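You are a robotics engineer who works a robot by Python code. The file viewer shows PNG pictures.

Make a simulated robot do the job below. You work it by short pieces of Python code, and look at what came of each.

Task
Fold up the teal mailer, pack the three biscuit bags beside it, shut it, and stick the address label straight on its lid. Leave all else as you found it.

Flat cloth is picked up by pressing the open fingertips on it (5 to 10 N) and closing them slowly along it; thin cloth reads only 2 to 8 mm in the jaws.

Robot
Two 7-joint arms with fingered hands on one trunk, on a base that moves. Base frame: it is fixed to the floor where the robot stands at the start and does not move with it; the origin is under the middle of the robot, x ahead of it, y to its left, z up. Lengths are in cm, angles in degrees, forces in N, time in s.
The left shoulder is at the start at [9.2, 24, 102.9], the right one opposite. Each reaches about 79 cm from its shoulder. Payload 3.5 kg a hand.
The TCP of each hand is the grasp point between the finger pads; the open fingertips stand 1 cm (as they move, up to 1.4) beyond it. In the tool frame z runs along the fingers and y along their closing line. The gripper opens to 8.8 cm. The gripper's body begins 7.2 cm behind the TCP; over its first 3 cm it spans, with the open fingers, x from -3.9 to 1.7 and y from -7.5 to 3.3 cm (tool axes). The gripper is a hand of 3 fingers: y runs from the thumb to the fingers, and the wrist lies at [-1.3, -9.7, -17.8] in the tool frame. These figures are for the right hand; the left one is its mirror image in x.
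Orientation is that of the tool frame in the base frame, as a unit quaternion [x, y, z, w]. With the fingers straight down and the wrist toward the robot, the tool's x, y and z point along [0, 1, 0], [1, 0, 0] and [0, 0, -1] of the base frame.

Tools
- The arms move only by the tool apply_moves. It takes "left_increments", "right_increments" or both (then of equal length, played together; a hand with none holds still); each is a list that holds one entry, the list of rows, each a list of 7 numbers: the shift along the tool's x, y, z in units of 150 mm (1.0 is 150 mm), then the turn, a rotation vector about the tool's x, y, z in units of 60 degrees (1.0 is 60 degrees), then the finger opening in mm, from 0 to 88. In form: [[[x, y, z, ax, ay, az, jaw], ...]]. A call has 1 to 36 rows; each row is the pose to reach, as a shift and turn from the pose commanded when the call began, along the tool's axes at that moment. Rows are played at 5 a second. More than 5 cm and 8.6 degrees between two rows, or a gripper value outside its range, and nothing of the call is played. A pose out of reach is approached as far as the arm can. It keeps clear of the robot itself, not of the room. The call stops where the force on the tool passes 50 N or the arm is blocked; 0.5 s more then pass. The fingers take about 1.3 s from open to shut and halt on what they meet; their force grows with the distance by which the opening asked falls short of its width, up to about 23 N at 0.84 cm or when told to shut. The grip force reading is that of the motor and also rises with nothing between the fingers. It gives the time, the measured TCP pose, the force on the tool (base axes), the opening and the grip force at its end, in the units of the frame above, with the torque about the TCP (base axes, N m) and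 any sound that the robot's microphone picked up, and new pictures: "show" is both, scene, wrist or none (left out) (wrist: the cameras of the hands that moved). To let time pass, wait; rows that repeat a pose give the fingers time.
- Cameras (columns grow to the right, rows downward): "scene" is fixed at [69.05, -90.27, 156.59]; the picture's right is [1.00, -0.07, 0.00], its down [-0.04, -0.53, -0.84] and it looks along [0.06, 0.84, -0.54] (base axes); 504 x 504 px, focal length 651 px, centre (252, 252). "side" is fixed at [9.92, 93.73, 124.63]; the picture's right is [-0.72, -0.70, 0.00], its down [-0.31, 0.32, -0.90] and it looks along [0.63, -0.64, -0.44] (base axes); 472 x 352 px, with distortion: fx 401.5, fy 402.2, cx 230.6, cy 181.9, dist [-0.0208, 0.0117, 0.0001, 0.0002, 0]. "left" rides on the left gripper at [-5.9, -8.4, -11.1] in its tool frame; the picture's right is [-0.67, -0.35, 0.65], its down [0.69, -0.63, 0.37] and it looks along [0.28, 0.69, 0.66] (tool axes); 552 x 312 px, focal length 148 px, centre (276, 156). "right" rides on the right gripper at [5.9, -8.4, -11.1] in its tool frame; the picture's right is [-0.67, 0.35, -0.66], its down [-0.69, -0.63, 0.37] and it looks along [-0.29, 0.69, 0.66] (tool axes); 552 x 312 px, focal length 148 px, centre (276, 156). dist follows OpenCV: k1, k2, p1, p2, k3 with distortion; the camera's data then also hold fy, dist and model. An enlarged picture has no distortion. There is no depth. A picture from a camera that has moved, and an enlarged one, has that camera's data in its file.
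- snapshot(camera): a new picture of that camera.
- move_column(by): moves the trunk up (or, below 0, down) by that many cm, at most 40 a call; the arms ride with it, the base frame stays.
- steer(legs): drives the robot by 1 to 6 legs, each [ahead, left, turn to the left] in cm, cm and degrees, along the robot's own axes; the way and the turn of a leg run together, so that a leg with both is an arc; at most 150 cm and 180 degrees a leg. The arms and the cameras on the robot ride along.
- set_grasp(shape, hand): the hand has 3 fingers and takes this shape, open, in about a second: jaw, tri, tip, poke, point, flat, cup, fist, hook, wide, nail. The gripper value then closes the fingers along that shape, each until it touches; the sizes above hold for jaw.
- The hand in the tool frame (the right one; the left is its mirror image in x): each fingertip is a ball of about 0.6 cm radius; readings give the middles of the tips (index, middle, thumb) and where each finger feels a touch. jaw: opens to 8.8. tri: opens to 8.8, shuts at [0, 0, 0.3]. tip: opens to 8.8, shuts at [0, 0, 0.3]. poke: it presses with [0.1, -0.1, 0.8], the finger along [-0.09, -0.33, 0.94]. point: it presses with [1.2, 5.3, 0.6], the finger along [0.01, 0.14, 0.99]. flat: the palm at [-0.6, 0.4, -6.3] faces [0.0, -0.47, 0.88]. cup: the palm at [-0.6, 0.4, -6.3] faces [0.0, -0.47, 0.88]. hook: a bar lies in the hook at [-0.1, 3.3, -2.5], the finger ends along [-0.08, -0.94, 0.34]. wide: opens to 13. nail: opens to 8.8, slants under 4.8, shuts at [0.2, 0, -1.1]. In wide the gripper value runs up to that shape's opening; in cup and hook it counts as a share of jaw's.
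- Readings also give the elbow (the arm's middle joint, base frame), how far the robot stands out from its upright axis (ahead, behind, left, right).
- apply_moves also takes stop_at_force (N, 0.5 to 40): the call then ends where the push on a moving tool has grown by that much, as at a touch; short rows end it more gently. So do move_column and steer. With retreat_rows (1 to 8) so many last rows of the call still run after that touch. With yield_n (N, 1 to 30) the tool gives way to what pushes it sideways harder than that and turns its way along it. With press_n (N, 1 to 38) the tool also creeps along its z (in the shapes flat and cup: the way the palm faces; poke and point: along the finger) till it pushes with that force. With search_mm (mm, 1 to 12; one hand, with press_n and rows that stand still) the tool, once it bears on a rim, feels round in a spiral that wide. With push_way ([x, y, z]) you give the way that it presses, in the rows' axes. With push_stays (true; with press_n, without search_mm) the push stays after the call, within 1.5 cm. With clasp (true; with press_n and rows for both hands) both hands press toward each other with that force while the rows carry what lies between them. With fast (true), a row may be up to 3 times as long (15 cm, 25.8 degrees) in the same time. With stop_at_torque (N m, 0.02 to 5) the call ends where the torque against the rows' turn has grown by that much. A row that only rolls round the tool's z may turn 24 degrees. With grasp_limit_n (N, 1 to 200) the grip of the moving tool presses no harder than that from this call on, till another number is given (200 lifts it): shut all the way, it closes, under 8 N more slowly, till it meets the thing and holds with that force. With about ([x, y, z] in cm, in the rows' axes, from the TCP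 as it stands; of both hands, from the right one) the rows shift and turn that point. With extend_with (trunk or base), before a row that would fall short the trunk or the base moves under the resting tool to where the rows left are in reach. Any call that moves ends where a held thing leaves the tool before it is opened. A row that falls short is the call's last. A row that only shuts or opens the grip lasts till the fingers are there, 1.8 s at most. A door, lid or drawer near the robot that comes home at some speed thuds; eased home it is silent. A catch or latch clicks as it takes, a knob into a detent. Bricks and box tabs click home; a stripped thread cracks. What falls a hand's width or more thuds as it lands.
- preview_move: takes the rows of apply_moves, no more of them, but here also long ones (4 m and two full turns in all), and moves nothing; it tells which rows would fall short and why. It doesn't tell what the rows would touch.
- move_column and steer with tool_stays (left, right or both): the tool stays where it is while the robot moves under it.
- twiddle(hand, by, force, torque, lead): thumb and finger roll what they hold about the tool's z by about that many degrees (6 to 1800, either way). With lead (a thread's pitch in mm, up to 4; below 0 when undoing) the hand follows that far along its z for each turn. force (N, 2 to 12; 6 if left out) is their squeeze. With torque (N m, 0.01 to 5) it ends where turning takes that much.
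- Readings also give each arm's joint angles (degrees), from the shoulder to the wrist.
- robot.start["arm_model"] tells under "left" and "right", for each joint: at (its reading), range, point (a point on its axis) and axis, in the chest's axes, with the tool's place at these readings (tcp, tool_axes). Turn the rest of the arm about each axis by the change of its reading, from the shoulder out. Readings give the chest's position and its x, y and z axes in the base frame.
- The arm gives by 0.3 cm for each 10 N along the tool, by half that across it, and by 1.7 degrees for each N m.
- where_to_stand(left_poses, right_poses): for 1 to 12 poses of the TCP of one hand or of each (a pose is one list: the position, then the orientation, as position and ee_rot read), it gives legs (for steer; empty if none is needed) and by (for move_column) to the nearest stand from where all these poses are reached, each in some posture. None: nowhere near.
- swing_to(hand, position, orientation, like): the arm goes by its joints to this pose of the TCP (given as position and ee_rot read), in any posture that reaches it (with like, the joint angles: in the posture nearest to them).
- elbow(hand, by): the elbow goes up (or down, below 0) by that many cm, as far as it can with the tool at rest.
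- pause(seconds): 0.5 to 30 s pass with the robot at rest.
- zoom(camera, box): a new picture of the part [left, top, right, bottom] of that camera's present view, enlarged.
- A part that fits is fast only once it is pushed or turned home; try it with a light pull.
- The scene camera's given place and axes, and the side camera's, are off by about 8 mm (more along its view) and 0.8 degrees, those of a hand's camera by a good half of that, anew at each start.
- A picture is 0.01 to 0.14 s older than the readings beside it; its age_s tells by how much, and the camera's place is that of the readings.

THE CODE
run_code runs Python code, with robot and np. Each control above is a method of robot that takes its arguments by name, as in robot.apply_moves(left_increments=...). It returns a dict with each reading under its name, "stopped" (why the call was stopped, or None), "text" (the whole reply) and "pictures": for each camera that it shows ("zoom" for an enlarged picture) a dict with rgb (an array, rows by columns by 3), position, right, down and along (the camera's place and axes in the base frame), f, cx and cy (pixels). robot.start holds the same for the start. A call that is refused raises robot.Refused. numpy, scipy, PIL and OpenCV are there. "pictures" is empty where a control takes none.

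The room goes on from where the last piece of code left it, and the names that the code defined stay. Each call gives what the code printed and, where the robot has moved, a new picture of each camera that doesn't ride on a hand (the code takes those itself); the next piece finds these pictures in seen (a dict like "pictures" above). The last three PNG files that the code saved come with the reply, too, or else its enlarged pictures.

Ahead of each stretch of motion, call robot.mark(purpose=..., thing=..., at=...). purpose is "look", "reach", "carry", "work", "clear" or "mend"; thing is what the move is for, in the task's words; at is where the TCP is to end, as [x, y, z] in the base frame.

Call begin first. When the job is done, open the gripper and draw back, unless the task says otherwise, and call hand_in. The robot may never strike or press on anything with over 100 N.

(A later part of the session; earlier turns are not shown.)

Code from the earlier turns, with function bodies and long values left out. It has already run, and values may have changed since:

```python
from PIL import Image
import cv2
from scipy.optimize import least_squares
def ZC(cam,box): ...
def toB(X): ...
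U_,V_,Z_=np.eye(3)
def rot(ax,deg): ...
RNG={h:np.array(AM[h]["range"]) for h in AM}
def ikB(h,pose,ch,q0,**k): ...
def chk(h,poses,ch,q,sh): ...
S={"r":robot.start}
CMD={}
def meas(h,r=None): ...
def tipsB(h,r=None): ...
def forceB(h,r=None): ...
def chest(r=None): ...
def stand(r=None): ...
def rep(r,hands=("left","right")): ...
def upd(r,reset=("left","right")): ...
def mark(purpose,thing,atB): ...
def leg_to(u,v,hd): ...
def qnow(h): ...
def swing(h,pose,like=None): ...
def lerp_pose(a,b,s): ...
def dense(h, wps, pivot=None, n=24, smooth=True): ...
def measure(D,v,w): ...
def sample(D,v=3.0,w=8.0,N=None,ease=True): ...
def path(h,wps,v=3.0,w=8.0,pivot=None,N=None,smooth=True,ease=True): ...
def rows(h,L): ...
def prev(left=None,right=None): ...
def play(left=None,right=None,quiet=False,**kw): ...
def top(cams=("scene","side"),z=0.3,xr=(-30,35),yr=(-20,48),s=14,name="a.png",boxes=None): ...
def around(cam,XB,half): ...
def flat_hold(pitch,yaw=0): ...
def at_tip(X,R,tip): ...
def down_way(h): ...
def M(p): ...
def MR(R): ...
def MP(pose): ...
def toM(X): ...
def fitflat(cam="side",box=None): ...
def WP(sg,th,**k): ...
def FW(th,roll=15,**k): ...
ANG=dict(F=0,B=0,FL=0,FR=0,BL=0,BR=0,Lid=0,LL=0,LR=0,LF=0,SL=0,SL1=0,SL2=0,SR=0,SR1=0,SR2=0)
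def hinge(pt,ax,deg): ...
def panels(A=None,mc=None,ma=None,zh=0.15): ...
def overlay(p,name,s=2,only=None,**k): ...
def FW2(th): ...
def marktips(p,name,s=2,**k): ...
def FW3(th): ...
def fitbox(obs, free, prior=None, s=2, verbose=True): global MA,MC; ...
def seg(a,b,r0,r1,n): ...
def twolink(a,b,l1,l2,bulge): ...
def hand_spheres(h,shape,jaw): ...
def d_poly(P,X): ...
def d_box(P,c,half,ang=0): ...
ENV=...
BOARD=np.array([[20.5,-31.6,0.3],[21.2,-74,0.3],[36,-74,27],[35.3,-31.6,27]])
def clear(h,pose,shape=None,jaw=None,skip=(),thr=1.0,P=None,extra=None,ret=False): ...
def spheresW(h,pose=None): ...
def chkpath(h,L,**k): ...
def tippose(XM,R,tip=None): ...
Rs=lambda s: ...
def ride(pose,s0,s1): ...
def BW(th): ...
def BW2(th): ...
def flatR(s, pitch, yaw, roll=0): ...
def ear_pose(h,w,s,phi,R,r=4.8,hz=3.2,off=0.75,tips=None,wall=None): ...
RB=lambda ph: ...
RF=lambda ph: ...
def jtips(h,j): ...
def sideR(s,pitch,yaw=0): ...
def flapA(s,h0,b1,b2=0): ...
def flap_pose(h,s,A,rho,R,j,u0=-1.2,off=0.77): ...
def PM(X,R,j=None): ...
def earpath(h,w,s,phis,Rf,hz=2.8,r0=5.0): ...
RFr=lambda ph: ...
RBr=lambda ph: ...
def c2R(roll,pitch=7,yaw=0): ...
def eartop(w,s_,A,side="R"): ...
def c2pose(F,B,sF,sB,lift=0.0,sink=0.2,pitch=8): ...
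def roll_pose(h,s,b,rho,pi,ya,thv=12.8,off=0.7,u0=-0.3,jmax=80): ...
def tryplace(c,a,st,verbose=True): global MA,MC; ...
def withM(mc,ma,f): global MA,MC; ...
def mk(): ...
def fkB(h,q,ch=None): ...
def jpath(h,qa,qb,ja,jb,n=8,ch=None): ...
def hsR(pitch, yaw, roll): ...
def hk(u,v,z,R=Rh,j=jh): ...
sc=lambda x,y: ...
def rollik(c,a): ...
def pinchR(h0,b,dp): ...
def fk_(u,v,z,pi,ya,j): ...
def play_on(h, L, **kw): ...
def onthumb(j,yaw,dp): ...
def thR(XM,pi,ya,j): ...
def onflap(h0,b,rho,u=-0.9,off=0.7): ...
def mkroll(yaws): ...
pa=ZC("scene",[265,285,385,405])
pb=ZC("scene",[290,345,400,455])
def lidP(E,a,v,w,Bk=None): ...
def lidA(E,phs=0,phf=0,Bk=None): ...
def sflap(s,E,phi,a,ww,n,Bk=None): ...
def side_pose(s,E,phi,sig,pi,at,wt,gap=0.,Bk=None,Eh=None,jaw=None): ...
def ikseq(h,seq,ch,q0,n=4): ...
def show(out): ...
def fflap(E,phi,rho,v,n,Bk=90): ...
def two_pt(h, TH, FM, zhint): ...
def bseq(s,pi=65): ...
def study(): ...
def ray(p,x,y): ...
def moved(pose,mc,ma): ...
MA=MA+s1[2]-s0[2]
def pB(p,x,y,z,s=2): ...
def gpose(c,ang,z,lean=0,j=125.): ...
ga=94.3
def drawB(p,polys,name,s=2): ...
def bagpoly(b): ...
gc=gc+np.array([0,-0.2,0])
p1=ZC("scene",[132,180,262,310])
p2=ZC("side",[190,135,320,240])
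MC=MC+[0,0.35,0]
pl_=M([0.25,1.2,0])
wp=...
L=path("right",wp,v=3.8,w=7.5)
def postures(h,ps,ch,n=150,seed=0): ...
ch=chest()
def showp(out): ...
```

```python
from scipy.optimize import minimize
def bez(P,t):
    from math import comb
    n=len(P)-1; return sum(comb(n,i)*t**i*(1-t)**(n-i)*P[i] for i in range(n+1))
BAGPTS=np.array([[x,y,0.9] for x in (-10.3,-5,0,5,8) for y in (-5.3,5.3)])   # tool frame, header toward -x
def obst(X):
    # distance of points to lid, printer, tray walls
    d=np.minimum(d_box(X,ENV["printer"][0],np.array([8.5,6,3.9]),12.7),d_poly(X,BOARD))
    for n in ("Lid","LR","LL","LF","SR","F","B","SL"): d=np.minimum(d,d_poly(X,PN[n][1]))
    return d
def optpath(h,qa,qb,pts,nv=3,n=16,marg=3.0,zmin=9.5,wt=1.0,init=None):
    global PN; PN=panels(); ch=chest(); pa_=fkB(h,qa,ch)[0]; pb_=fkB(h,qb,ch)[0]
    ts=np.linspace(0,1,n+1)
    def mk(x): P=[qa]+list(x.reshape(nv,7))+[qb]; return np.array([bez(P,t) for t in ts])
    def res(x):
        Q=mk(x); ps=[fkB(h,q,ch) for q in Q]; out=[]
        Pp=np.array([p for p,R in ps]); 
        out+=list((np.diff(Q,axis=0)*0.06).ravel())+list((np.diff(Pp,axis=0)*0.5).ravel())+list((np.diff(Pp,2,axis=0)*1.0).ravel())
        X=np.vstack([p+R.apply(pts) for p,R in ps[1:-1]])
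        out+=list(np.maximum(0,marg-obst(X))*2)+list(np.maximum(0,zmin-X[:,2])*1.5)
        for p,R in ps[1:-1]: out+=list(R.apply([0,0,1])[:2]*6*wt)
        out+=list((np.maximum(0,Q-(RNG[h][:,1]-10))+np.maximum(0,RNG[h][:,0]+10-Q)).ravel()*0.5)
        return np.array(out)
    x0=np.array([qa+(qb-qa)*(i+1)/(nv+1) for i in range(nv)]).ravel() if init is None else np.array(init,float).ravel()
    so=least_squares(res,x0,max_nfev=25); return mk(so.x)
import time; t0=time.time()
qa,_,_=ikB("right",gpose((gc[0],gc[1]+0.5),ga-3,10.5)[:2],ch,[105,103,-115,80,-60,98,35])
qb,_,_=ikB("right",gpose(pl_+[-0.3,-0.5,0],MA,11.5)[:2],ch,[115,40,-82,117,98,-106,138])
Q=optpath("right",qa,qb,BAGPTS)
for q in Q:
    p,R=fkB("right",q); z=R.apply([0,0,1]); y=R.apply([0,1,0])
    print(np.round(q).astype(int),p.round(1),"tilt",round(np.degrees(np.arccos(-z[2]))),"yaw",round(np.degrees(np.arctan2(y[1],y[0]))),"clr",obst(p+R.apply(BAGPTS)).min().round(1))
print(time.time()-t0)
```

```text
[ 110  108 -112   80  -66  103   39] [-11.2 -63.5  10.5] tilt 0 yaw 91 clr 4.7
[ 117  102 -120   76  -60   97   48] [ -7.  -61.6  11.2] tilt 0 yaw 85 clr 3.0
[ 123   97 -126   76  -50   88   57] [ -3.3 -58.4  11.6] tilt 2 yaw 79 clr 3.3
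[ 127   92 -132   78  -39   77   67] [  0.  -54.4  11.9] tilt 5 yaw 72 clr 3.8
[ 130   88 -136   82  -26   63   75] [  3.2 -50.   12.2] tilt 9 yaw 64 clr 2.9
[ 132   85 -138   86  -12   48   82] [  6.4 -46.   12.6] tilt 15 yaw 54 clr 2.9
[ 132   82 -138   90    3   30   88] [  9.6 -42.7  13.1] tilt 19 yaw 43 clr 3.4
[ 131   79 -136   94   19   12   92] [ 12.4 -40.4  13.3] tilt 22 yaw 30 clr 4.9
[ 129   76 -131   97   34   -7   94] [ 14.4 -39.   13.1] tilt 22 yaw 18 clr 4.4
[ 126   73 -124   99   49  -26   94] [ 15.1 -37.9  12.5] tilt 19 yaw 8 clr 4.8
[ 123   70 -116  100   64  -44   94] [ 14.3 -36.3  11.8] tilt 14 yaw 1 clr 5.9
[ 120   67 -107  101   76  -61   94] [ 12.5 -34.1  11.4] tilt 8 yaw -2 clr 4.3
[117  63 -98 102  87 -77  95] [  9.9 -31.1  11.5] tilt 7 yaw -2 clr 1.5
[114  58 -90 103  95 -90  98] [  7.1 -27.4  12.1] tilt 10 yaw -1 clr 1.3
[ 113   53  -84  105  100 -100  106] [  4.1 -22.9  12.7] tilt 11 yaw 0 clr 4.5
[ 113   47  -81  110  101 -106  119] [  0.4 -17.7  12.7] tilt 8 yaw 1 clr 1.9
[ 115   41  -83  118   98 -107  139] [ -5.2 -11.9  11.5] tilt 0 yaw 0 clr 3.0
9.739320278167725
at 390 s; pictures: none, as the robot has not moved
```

```python
def sbox(X,c,hf,an):
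    d=np.abs(rot(Z_,-an).apply(X-np.asarray(c,float)))-np.asarray(hf,float); return np.linalg.norm(np.maximum(d,0),axis=1)+np.minimum(d.max(1),0)
def obst(X):
    d=np.minimum(sbox(X,[-8.6,-46.8,0],[7.5,6,7.7],12.7),d_poly(X,BOARD))
    d=np.minimum(d,sbox(X,M([8.2+20,0,0]),[20,17.3,60],MA)); return np.minimum(d,sbox(X,M([0,0,0]),[8.3,12.2,7.6],MA))
HP=np.array([[0,7,-1],[0,6,-5],[0,-7,-1],[6.5,-10,-11.5],[-1.3,-8,-9.5]])
t0=time.time()
Q=optpath("right",qa,qb,np.vstack([BAGPTS,HP]),marg=2.5,init=[[110,105,-110,115,-50,50,95],[115,70,-110,140,0,0,110],[115,50,-95,130,70,-70,110]])
def showQ(Q,pts):
  for q in Q:
    p,R=fkB("right",q); z=R.apply([0,0,1]); y=R.apply([0,1,0])
    print(np.round(q).astype(int),p.round(1),"tilt",round(np.degrees(np.arccos(-z[2]))),"yaw",round(np.degrees(np.arctan2(y[1],y[0]))),"clr",obst(p+R.apply(pts)).min().round(1))
showQ(Q,np.vstack([BAGPTS,HP])); print(time.time()-t0)
Lc=[fkB("right",q)+(70.,) for q in Q]
L=path("right",[gpose(gc,ga,5,j=70.)]+Lc+[gpose(pl_,MA,8.5,j=70.)],v=3.6,w=7); print(len(L)); prev(right=L)
```

```text
[ 110  108 -112   80  -66  103   39] [-11.2 -63.5  10.5] tilt 0 yaw 91 clr 4.7
[ 117  109 -114   92  -67   98   49] [-11.2 -58.   11.2] tilt 0 yaw 94 clr 2.5
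[ 122  107 -117  100  -65   93   56] [-10.7 -52.8  11.3] tilt 1 yaw 98 clr 2.6
[ 127  102 -120  105  -62   86   62] [-10.2 -47.9  11.3] tilt 1 yaw 102 clr 2.6
[ 131   96 -124  109  -58   80   66] [ -9.8 -43.   11.2] tilt 0 yaw 106 clr 2.6
[ 135   89 -128  112  -51   72   69] [ -9.8 -38.3  11.1] tilt 0 yaw 109 clr 2.5
[ 138   82 -132  115  -43   64   72] [-10.1 -33.7  11.1] tilt 1 yaw 110 clr 2.6
[ 142   76 -135  117  -33   54   76] [-10.7 -29.2  11.2] tilt 3 yaw 108 clr 2.5
[ 145   70 -137  121  -22   43   79] [-11.3 -25.   11.5] tilt 4 yaw 104 clr 3.1
[ 148   64 -138  124   -9   30   84] [-11.8 -21.2  11.7] tilt 5 yaw 96 clr 2.8
[ 150   60 -138  128    5   16   90] [-12.  -17.9  12. ] tilt 7 yaw 86 clr 2.8
[ 151   56 -135  131   20    0   97] [-11.8 -15.5  12. ] tilt 7 yaw 73 clr 2.7
[ 150   53 -130  134   35  -17  104] [-11.2 -13.9  11.9] tilt 7 yaw 59 clr 2.5
[ 147   51 -123  135   51  -37  113] [-10.2 -13.2  11.6] tilt 6 yaw 44 clr 2.3
[ 140   48 -113  134   67  -58  122] [ -9.  -12.8  11.5] tilt 6 yaw 29 clr 2.3
[ 130   45 -100  129   83  -81  131] [ -7.4 -12.2  11.6] tilt 5 yaw 15 clr 2.7
[ 115   41  -83  118   98 -107  139] [ -5.2 -11.9  11.5] tilt 0 yaw 0 clr 1.2
7.896822929382324
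31
every row is in reach
right fingertips at the last pose, as now bent (base frame): [[68.9, 34.6, 86.6], [69.3, 33.2, 86.4], [58.3, 30.9, 86.7]]
at 390 s; pictures: scene, side
```

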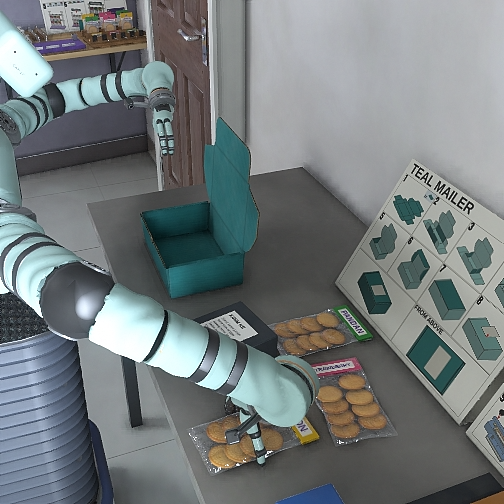

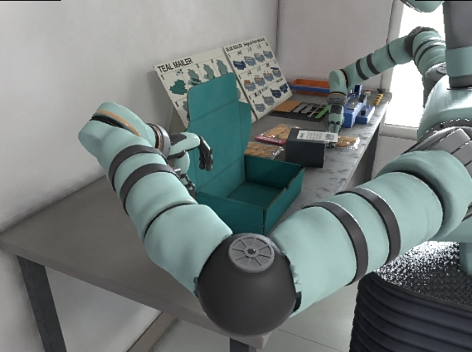

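```python
def carry_wp(j,z=12.3):
    return [gpose((-11,-46),95,z,j=j),gpose((-11.3,-29),95,z,j=j),gpose((-11.6,-19),84,z,j=j),gpose((-11,-14.5),58,z,j=j),gpose((-8.8,-12.6),28,z-0.2,j=j),gpose(pl_+[-0.6,-0.2,0],MA+3,z-1,j=j)]
wp=[gpose(gc,ga,5,j=70.),gpose((gc[0],gc[1]+2.5),ga,10.7,j=70.)]+carry_wp(70.)+[gpose(pl_,MA,9,j=70.)]
L=path("right",wp,v=3.8,w=7.5); print(len(L)); prev(right=L)
print([obst(p+R.apply(np.vstack([BAGPTS,HP]))).min().round(1) for p,R,j in L])
```

```text
27
right hand would fall short: row 21 (row 21: joint 1, 3, 7 at its end (1 is at the shoulder); short by 0.7 cm and 7.0 degrees; another posture of the arm reaches the last pose; with extend_with the robot looks for a place from which the rows are in reach)
right fingertips at the last pose, as now bent (base frame): [[68.9, 34.6, 87.1], [69.3, 33.2, 86.9], [58.3, 30.9, 87.2]]
[np.float64(3.2), np.float64(3.1), np.float64(3.5), np.float64(2.7), np.float64(3.2), np.float64(3.5), np.float64(3.7), np.float64(3.7), np.float64(3.7), np.float64(3.7), np.float64(4.2), np.float64(3.8), np.float64(3.8), np.float64(3.8), np.float64(3.8), np.float64(3.3), np.float64(2.9), np.float64(2.6), np.float64(2.4), np.float64(2.3), np.float64(2.3), np.float64(2.3), np.float64(2.4), np.float64(2.3), np.float64(2.3), np.float64(1.3), np.float64(0.5)]
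at 390 s; pictures: scene, side
```

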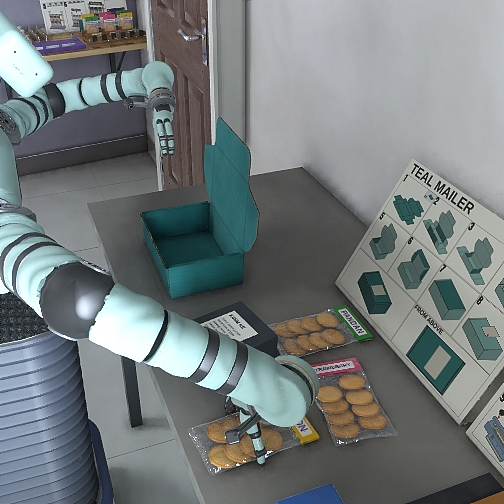

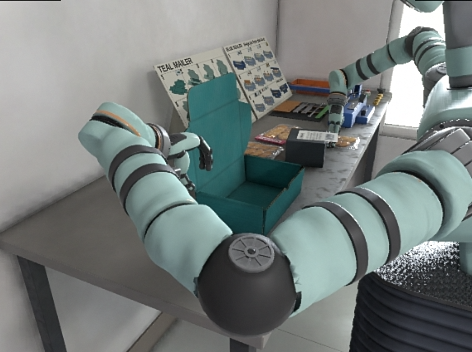

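```python
qb,_,_=ikB("right",gpose(pl_+[-0.6,-0.2,0],MA+2,12)[:2],ch,[115,40,-82,117,98,-106,138])
Q=optpath("right",qa,qb,np.vstack([BAGPTS,HP]),marg=3.3,wt=0.45,init=[[110,105,-110,115,-50,50,95],[115,70,-110,140,0,0,110],[115,50,-95,130,70,-70,110]])
showQ(Q,np.vstack([BAGPTS,HP]))
Lc=[fkB("right",q)+(70.,) for q in Q]
L=path("right",[gpose(gc,ga,5,j=70.)]+Lc+[gpose(pl_,MA,9,j=70.)],v=3.6,w=7); print(len(L)); prev(right=L)
```

```text
[ 110  108 -112   80  -66  103   39] [-11.2 -63.5  10.5] tilt 0 yaw 91 clr 4.7
[ 122  110 -119   91  -65   98   49] [-10.7 -58.2  11.8] tilt 2 yaw 93 clr 3.3
[ 130  109 -124   99  -62   90   58] [-10.3 -52.9  12.3] tilt 3 yaw 94 clr 3.7
[ 135  107 -129  107  -57   80   67] [-10.1 -47.5  12.4] tilt 5 yaw 94 clr 3.2
[ 138  103 -132  113  -50   69   76] [-10.2 -42.   12.6] tilt 7 yaw 92 clr 3.2
[ 140   99 -134  118  -40   58   84] [-10.6 -36.7  13. ] tilt 11 yaw 88 clr 3.3
[ 142   94 -136  123  -30   47   91] [-11.1 -31.7  13.6] tilt 16 yaw 82 clr 3.3
[ 144   88 -137  127  -17   35   98] [-11.5 -27.2  14.3] tilt 20 yaw 74 clr 3.4
[ 146   83 -138  130   -4   23  104] [-11.7 -23.5  14.9] tilt 24 yaw 65 clr 3.4
[ 148   77 -137  133   10   11  109] [-11.4 -20.5  15.3] tilt 26 yaw 54 clr 3.3
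[ 149   72 -136  135   25   -1  114] [-10.8 -18.4  15.3] tilt 26 yaw 44 clr 3.1
[ 151   66 -133  136   40  -14  118] [-10. -17.  15.] tilt 23 yaw 35 clr 3.0
[ 151   61 -129  136   55  -28  122] [ -9.1 -16.1  14.5] tilt 19 yaw 26 clr 3.0
[ 148   56 -122  134   68  -43  126] [ -8.3 -15.4  13.9] tilt 13 yaw 18 clr 3.2
[ 143   51 -112  131   80  -61  129] [ -7.8 -14.4  13.2] tilt 7 yaw 12 clr 3.4
[132  46 -99 126  90 -82 133] [ -7.1 -12.8  12.7] tilt 3 yaw 7 clr 3.3
[ 115   41  -82  119   98 -106  137] [ -5.5 -11.6  12. ] tilt 0 yaw 2 clr 1.6
27
every row is in reach
right fingertips at the last pose, as now bent (base frame): [[68.9, 34.6, 87.1], [69.3, 33.2, 86.9], [58.3, 30.9, 87.2]]
at 390 s; pictures: scene, side
```

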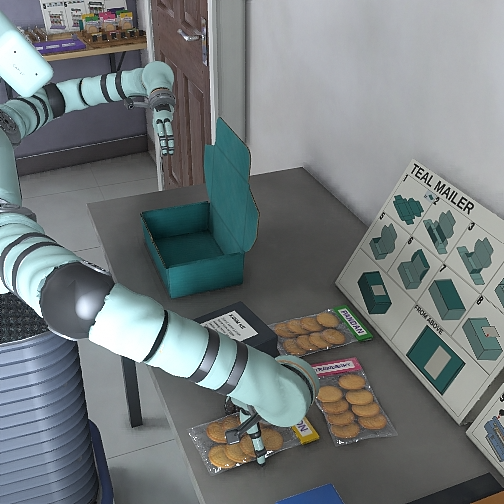

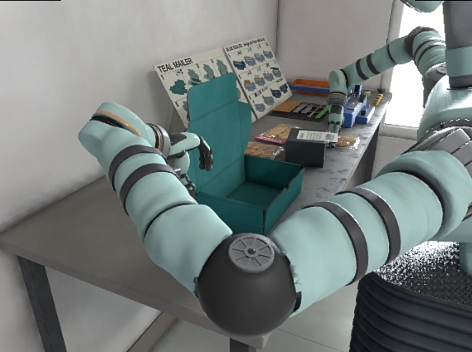

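```python
RN0=RNG["right"].copy(); RNG["right"]=RNG["right"].astype(float); RNG["right"][0,1]=128; RNG["right"][2,0]=-128
try: Q=optpath("right",qa,qb,np.vstack([BAGPTS,HP]),marg=3.0,wt=0.7,init=[[110,105,-110,115,-50,50,95],[115,70,-110,140,0,0,110],[115,50,-95,130,70,-70,110]])
finally: RNG["right"]=RN0
showQ(Q,np.vstack([BAGPTS,HP]))
Lc=[fkB("right",q)+(70.,) for q in Q]
L=path("right",[gpose(gc,ga,5,j=70.)]+Lc+[gpose(pl_,MA,9,j=70.)],v=3.6,w=7); print(len(L)); prev(right=L)
```

```text
[ 110  108 -112   80  -66  103   39] [-11.2 -63.5  10.5] tilt 0 yaw 91 clr 4.7
[ 114  112 -109   95  -66   93   58] [-11.2 -58.   11.9] tilt 1 yaw 87 clr 3.2
[ 116  113 -108  106  -64   84   72] [-11.  -52.4  12.5] tilt 2 yaw 86 clr 3.8
[ 117  112 -108  113  -59   75   80] [-10.9 -46.9  12.7] tilt 4 yaw 86 clr 3.7
[ 118  108 -109  118  -52   65   84] [-11.  -41.3  12.6] tilt 9 yaw 88 clr 3.0
[ 118  103 -110  122  -43   56   84] [-11.2 -36.   12.6] tilt 14 yaw 90 clr 2.8
[ 118   98 -111  125  -32   46   83] [-11.4 -30.9  12.8] tilt 20 yaw 91 clr 4.1
[ 118   92 -111  128  -20   36   80] [-11.4 -26.   13.2] tilt 25 yaw 91 clr 4.1
[ 118   86 -111  130   -7   25   78] [-11.2 -21.6  13.6] tilt 28 yaw 89 clr 3.0
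[ 118   80 -109  132    6   13   75] [-11.1 -17.8  14. ] tilt 29 yaw 85 clr 3.0
[ 118   75 -106  134   20   -1   75] [-11.1 -14.6  14.1] tilt 28 yaw 79 clr 3.1
[ 118   69 -102  135   34  -15   76] [-11.2 -12.3  13.9] tilt 25 yaw 72 clr 2.9
[118  64 -97 136  48 -30  80] [-11.3 -10.8  13.5] tilt 20 yaw 64 clr 2.8
[118  59 -92 135  62 -47  88] [-11.2 -10.3  13.1] tilt 13 yaw 54 clr 2.7
[118  54 -88 133  75 -66  99] [-10.5 -10.4  12.7] tilt 7 yaw 41 clr 2.8
[117  48 -84 128  87 -85 116] [ -8.7 -10.9  12.5] tilt 2 yaw 24 clr 2.7
[ 115   41  -82  119   98 -106  137] [ -5.5 -11.6  12. ] tilt 0 yaw 2 clr 1.6
31
every row is in reach
right fingertips at the last pose, as now bent (base frame): [[68.9, 34.6, 87.1], [69.3, 33.2, 86.9], [58.3, 30.9, 87.2]]
at 390 s; pictures: scene, side
```

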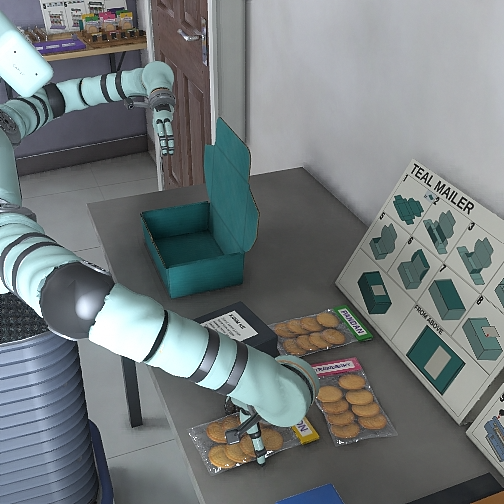

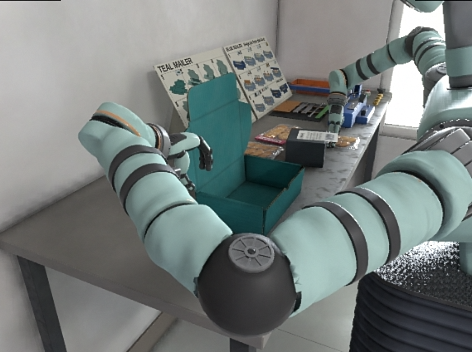

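```python
Qlemon=Q.copy()
mark("carry","lemon biscuit bag",gpose(pl_,MA,0.9)[0])
L=path("right",[gpose(gc,ga,5,j=70.),Lc[0]],v=2.5,w=7)
r=play(right=L,grasp_limit_n=10)
pc2=ZC("scene",[170,310,340,480]); Image.fromarray(cv2.resize(pc2["rgb"],None,fx=2,fy=2,interpolation=cv2.INTER_CUBIC)).save("a.png")
p2=ZC("side",[285,70,395,152]); Image.fromarray(cv2.resize(p2["rgb"],None,fx=2,fy=2,interpolation=cv2.INTER_CUBIC)).save("b.png")
```

```text
t 391.1 stopped: None
  right p [-11.32 -63.55  10.44] F [-0.4 -0.1 -0.8] open 9.81 gf 10.3 q [110, 109, -111, 81, -67, 104, 38] elb [-37. -65.  35.]
     tips [[-11.94, -58.09, 10.51], [-10.48, -58.12, 10.38], [-11.17, -69.22, 10.61]]
  > right_touch: [[0.59, 5.07, 0.2], [-0.88, 5.13, -0.03], [0.01, -5.32, -0.01]]
  > right joints allow a turn about the tool's z of: [90.0, -260.0]
at 391 s; pictures: scene, side, a.png, b.png
```

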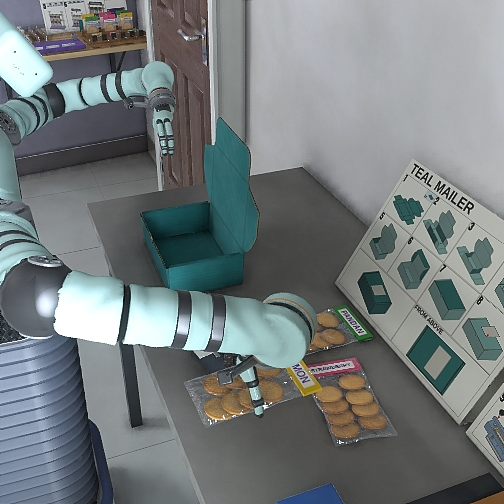

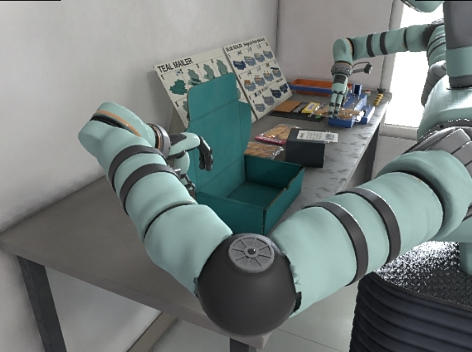

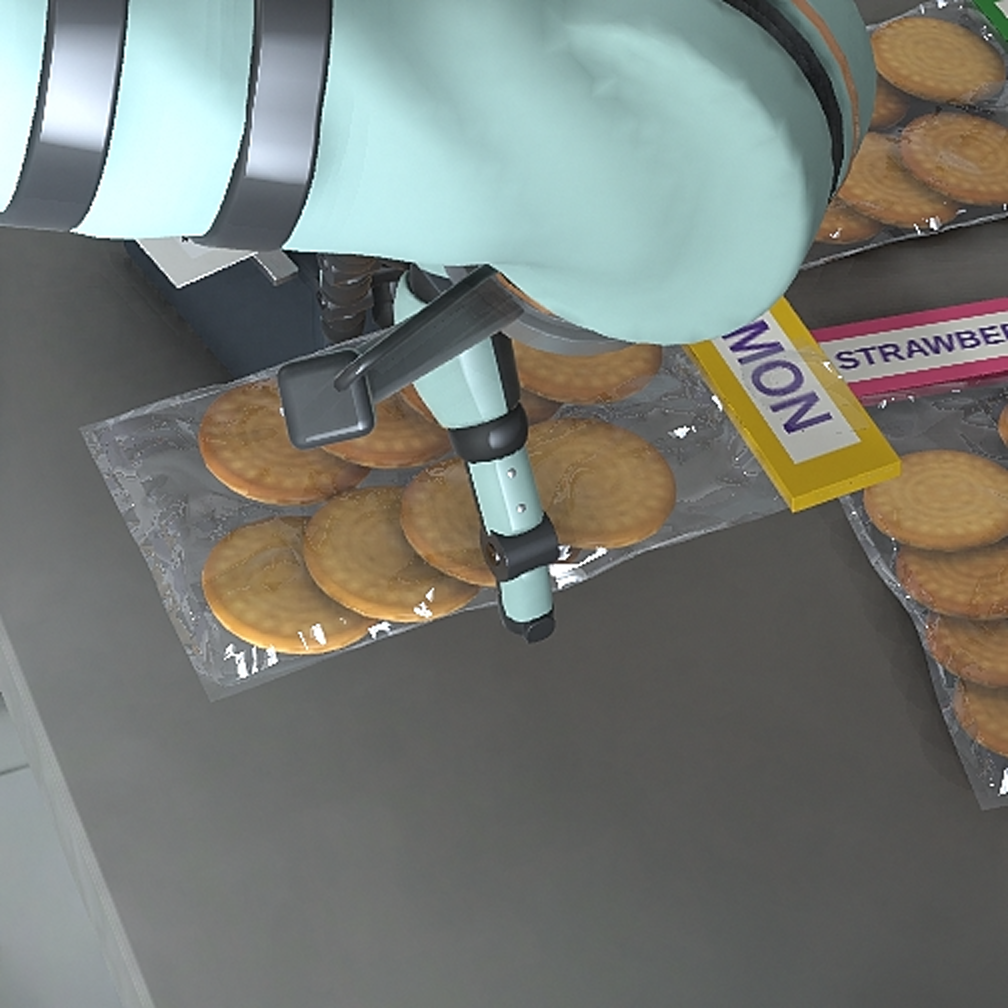

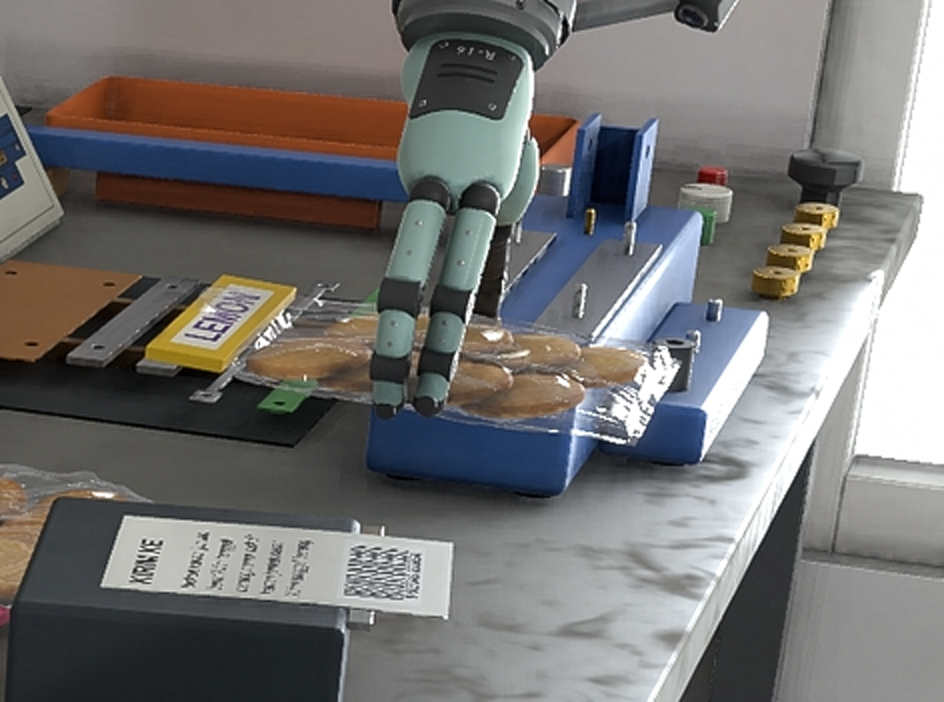

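```python
L=path("right",Lc[1:]+[gpose(pl_,MA,9.3,j=70.)],v=3.6,w=7); prev(right=L)
r=play(right=L)
p1=ZC("scene",[122,160,272,310]); overlay(p1,"a.png",only=["base","F","B","SL","SR"]); p2=ZC("side",[190,125,320,230]); overlay(p2,"b.png",only=["base","F","B","SL","SR"])
pr=ZC("right",[0,0,552,312]); overlay(pr,"c.png",only=["base","F","B","SL","SR"])
```

```text
every row is in reach
right fingertips at the last pose, as now bent (base frame): [[68.8, 34.5, 87.4], [69.2, 33.2, 87.3], [58.3, 30.8, 87.5]]
t 392.9 stopped: stopped in row 7 (right hand): the held thing left the tool; the commanded pose is now the measured one
  right p [-11.13 -46.09  12.69] F [0.1 0.6 0.6] open 7.74 gf 8.7 q [110, 112, -100, 115, -58, 74, 80] elb [-39. -65.  35.]
     tips [[-11.39, -41.68, 12.66], [-9.95, -41.48, 12.64], [-11.38, -50.57, 12.21]]
  > right joints allow a turn about the tool's z of: [50.0, -220.0]
  > stopped in row 7 (right hand): the held thing left the tool; the commanded pose is now the measured one
at 393 s; pictures: scene, side, a.png, b.png, c.png
```

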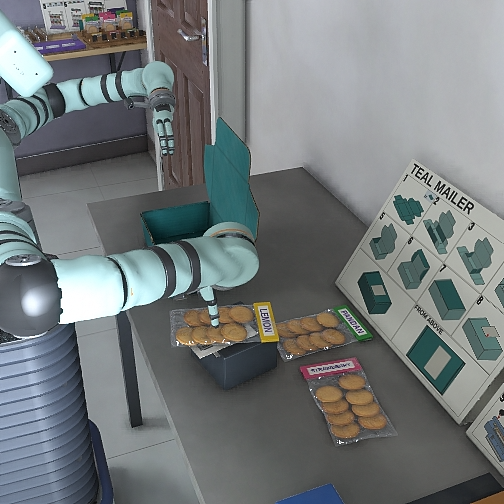

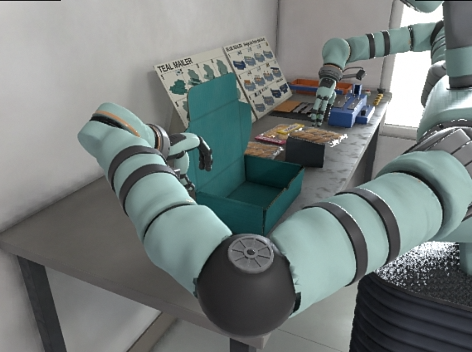

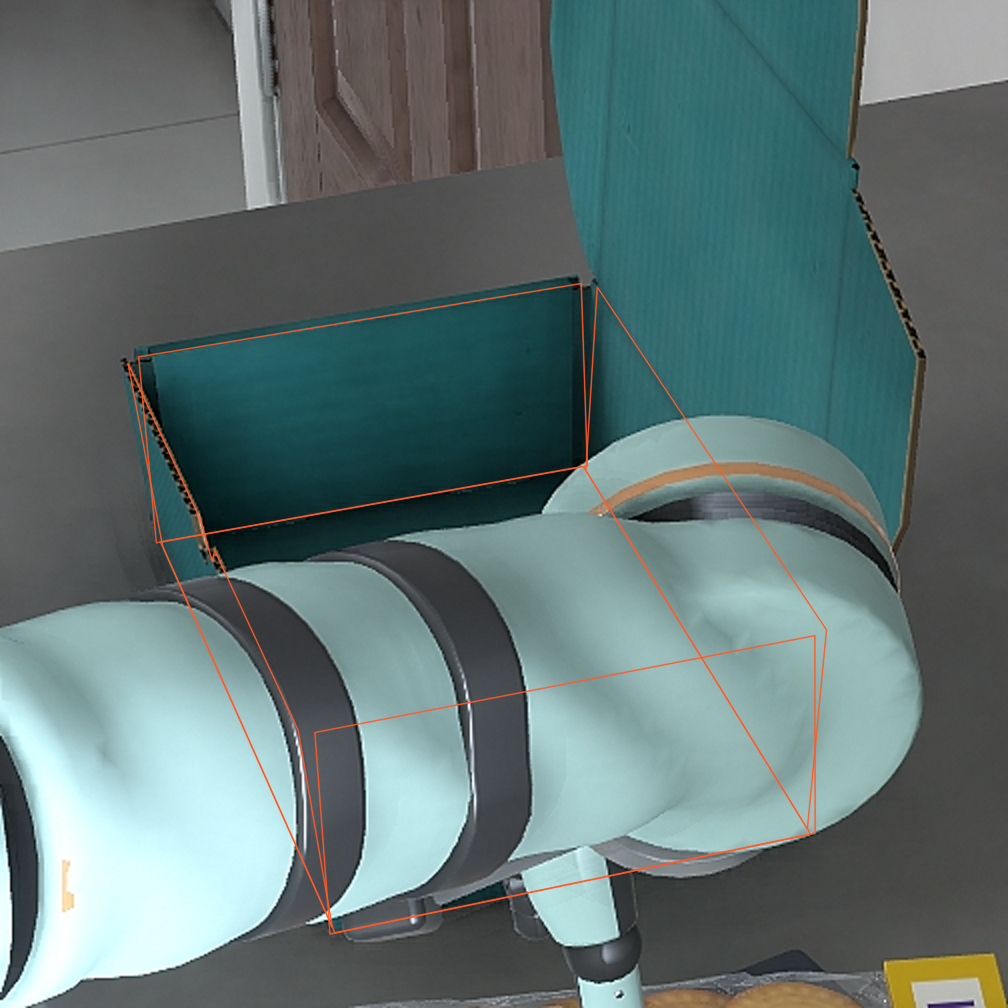

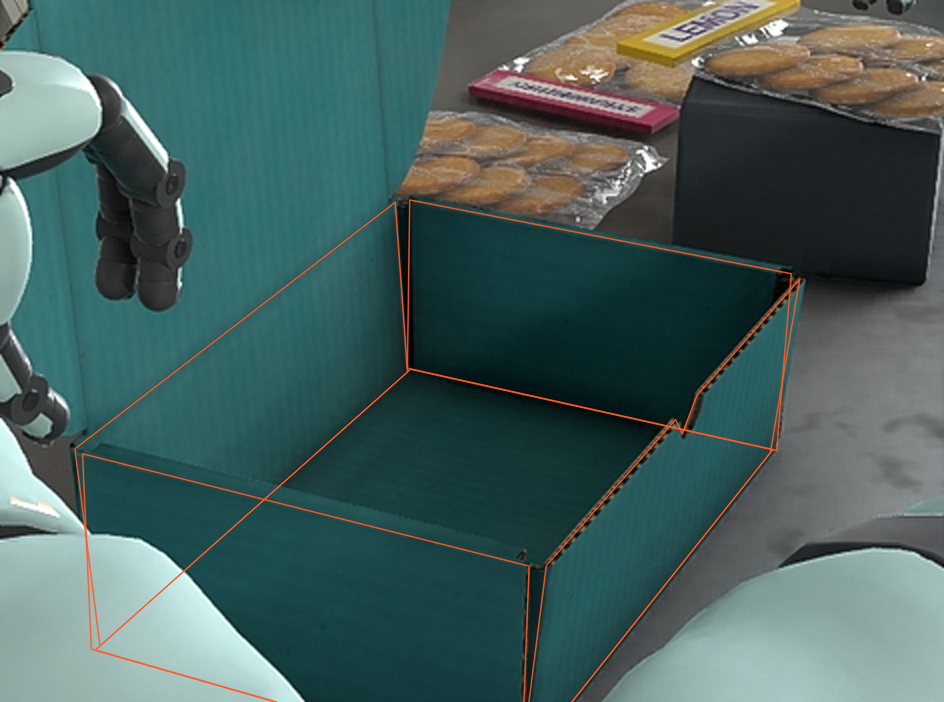

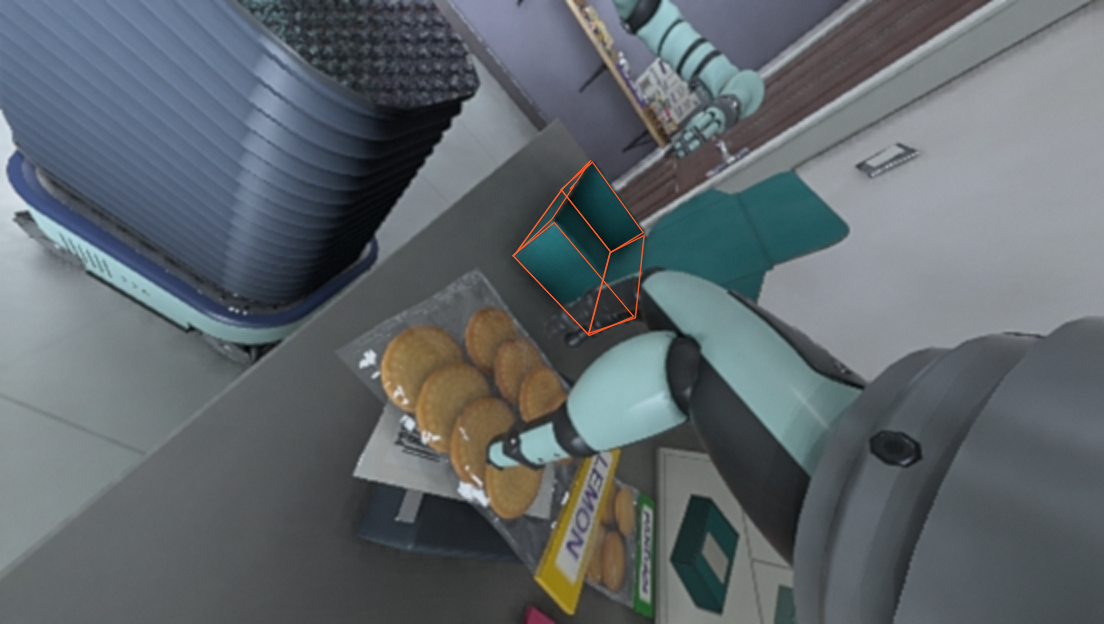

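```python
print(r["text"])
pa2=ZC("scene",[160,280,290,400]); Image.fromarray(cv2.resize(pa2["rgb"],None,fx=2,fy=2,interpolation=cv2.INTER_CUBIC)).save("a.png")
pb2=ZC("side",[265,105,350,169]); Image.fromarray(cv2.resize(pb2["rgb"],None,fx=2,fy=2,interpolation=cv2.INTER_CUBIC)).save("b.png")
pc2=ZC("right",[150,120,350,312]); Image.fromarray(cv2.resize(pc2["rgb"],None,fx=2,fy=2,interpolation=cv2.INTER_CUBIC)).save("c.png")
```

```text
t: 392.9
left_position: [58.55, 52.45, 95.1]
left_ee_rot: [0.971, 0.098, 0.022, 0.215]
left_force: [0.1, -0.5, -1.1]
left_ft_torque: [0.0, 0.0, -0.01]
left_opening: 3.52
left_gripper_force: 0.0
left_shape: jaw
left_fingertips: [[-0.46, 2.32, 0.31], [0.88, 2.36, 0.27], [0.12, -2.54, 0.3]]
left_joint angles: [57.5, 77.9, -26.3, 98.4, -64.9, 88.8, 88.5]
left_elbow: [28.82, 72.84, 100.73]
right_position: [67.83, -2.45, 90.71]
right_ee_rot: [-0.116, 0.992, 0.036, 0.016]
right_force: [-0.1, 0.6, 0.6]
right_ft_torque: [0.02, -0.01, -0.02]
right_opening: 7.74
right_gripper_force: 8.7
right_shape: wide
right_fingertips: [[0.53, 4.37, 0.31], [-0.89, 4.66, 0.4], [0.0, -4.51, 0.17]]
right_joint angles: [110.2, 111.8, -100.3, 114.6, -57.6, 73.9, 80.3]
right_elbow: [46.64, -28.52, 113.37]
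right joints allow a turn about the tool's z of: [50.0, -220.0]
trunk travel left (down, up): [-12.8, 32.7]
robot x, y, heading: [18.02, 17.38, 16.6]
stands out: [55.6, 24.5, 57.1, 59.4]
chest position: [23.69, 19.05, 104.18]
chest axes: [[0.9206, 0.2721, -0.28], [-0.2832, 0.9591, 0.0009], [0.2688, 0.0785, 0.96]]
stopped in row 7 (right hand): the held thing left the tool; the commanded pose is now the measured one
at 393 s; pictures: a.png, b.png, c.png
```

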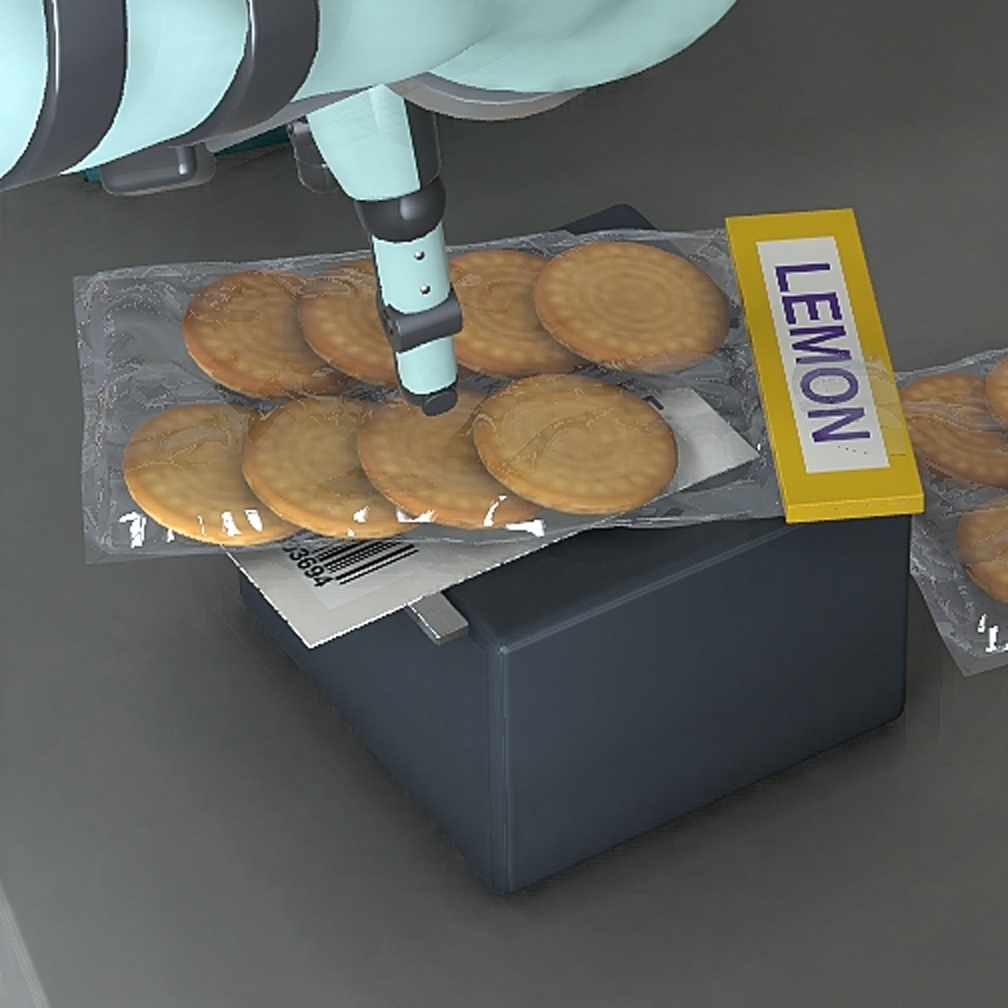

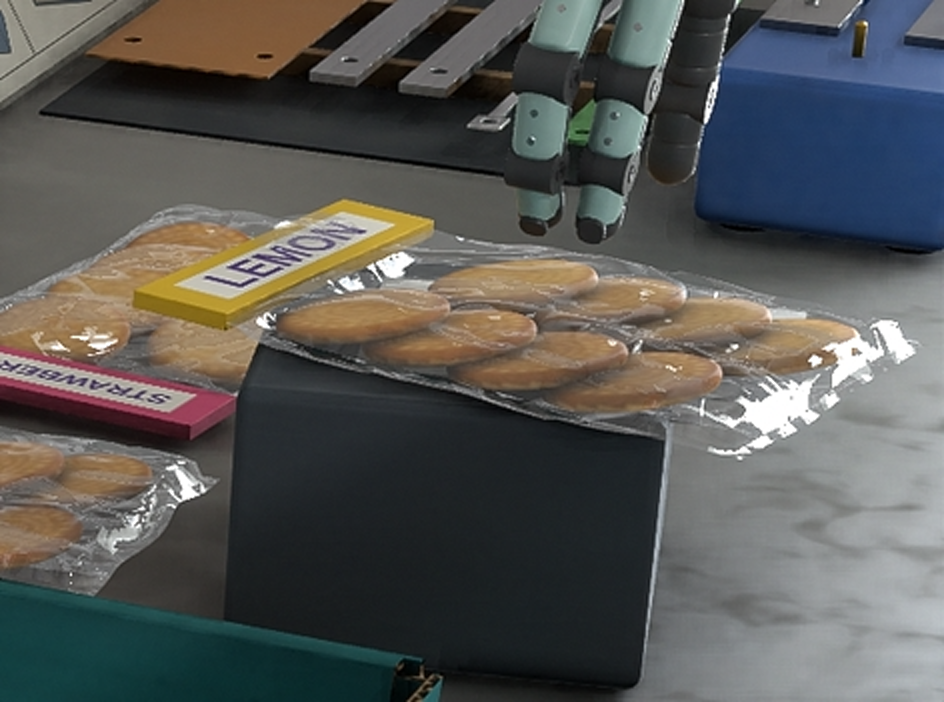

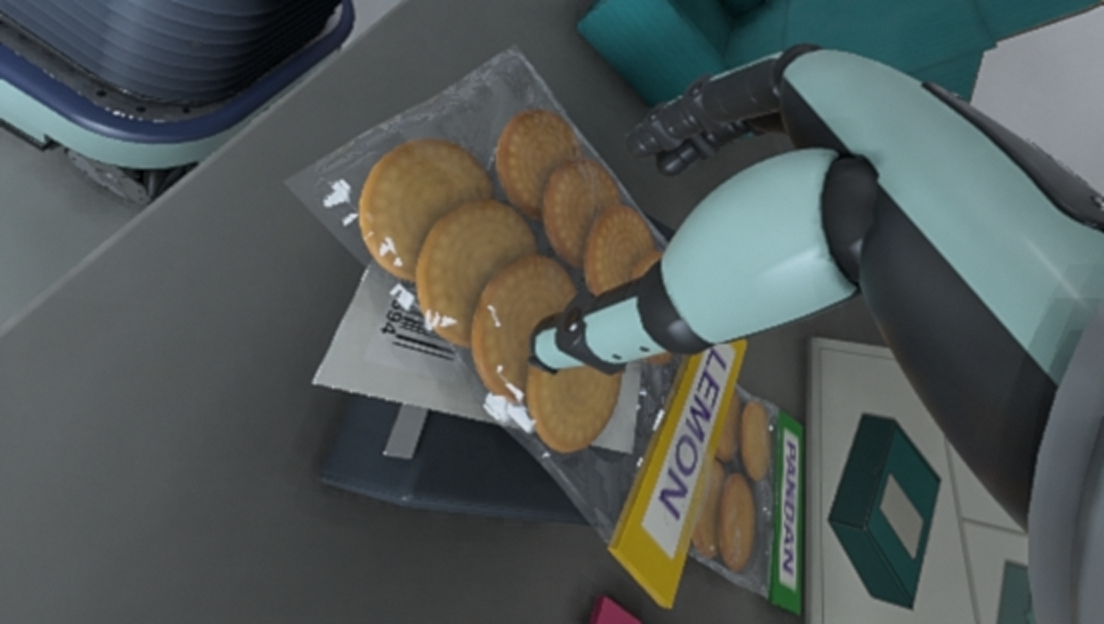

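```python
def tri2(obs,s=2):
    A=np.zeros((3,3)); b=np.zeros(3); R_=[]
    for p,x,y in obs:
        o,d=ray(p,x/s,y/s); Mx=np.eye(3)-np.outer(d,d); A+=Mx; b+=Mx@o; R_.append((o,Mx))
    X=np.linalg.solve(A,b); return toB(X),[round(float(np.linalg.norm(Mx@(X-o))),2) for o,Mx in R_]
pts={"hdr inner-left":[(pa2,726,217),(pb2,224,313)],"hdr outer-left":[(pa2,853,209),(pb2,134,292)],"hdr outer-right":[(pa2,924,494),(pb2,345,200)],"hdr inner-right":[(pa2,785,503),(pb2,435,220),(pc2,610,546)],
"film left":[(pa2,73,276),(pb2,740,457),(pc2,515,44)],"film right":[(pa2,87,562),(pb2,918,345),(pc2,286,181)],"label L2":[(pa2,309,648),(pc2,313,384)],"label L3":[(pa2,759,458),(pc2,632,452)],
"straw hdr near outer":[(pb,92,200),(pb2,192,424)],"straw hdr near inner":[(pb,140,306),(pb2,232,403)],"pandan film":[(pa,162,646),(pb2,219,481)]}
TP={}
for n,o in pts.items(): X,e=tri2(o); TP[n]=X; print(n,X.round(2),e)
```

```text
hdr inner-left [ -1.7  -42.04   8.57] [0.03, 0.03]
hdr outer-left [  1.15 -42.74   8.52] [0.01, 0.01]
hdr outer-right [ -1.27 -52.79   8.57] [0.03, 0.03]
hdr inner-right [ -4.21 -52.19   8.57] [0.12, 0.07, 0.16]
film left [-16.29 -38.75   8.23] [0.12, 0.03, 0.13]
film right [-18.47 -48.61   8.34] [0.16, 0.07, 0.12]
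label L2 [-14.7  -52.09   7.81] [0.11, 0.11]
label L3 [ -3.77 -49.56   7.83] [0.03, 0.03]
straw hdr near outer [  2.92 -52.81   1.06] [0.0, 0.0]
straw hdr near inner [  2.68 -55.56   0.85] [0.0, 0.0]
pandan film [  1.06 -50.17   0.52] [0.02, 0.02]
at 393 s; pictures: none, as the robot has not moved
```

```python
upd(S["r"],("right",))
top_=(TP["hdr outer-left"]+TP["hdr outer-right"])/2; end=(TP["film left"]+TP["film right"])/2; ax=top_-end; ax[2]=0; ax/=np.linalg.norm(ax)
gc=(top_+end)/2-1.0*ax; ga=np.degrees(np.arctan2(ax[1],ax[0]))+90; print(gc,ga)
ay=np.array([-ax[1],ax[0],0])
L=path("right",[gpose(gc,ga,11.5,j=113.)],N=3)+[gpose(gc,ga,10.6,j=113.),gpose(gc,ga,9.6,j=113.),gpose(gc,ga,9.1,j=113.)]
mark("mend","lemon biscuit bag",gpose(gc,ga,8.2)[0])
r=play(right=L,grasp_limit_n=8)
pc2=ZC("right",[150,120,350,312]); Image.fromarray(cv2.resize(pc2["rgb"],None,fx=2,fy=2,interpolation=cv2.INTER_CUBIC)).save("c.png")
pa3=ZC("scene",[160,280,290,400]); Image.fromarray(cv2.resize(pa3["rgb"],None,fx=2,fy=2,interpolation=cv2.INTER_CUBIC)).save("a.png")
pb3=ZC("side",[265,105,350,169]); Image.fromarray(cv2.resize(pb3["rgb"],None,fx=2,fy=2,interpolation=cv2.INTER_CUBIC)).save("b.png")
```

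```text
[ -9.69429395 -45.49095335   8.41603959] 76.73240679709113
t 394.8 stopped: None
  right p [ -9.43 -45.36   9.05] F [-0.1  0.   0.3] open 11.28 gf 0.1 q [106, 108, -101, 116, -61, 62, 96] elb [-37. -65.  35.]
     tips [[-8.48, -39.16, 9.6], [-7.03, -39.51, 9.46], [-10.97, -51.54, 9.63]]
  > right joints allow a turn about the tool's z of: [40.0, -300.0]
at 395 s; pictures: scene, side, c.png, a.png, b.png
```

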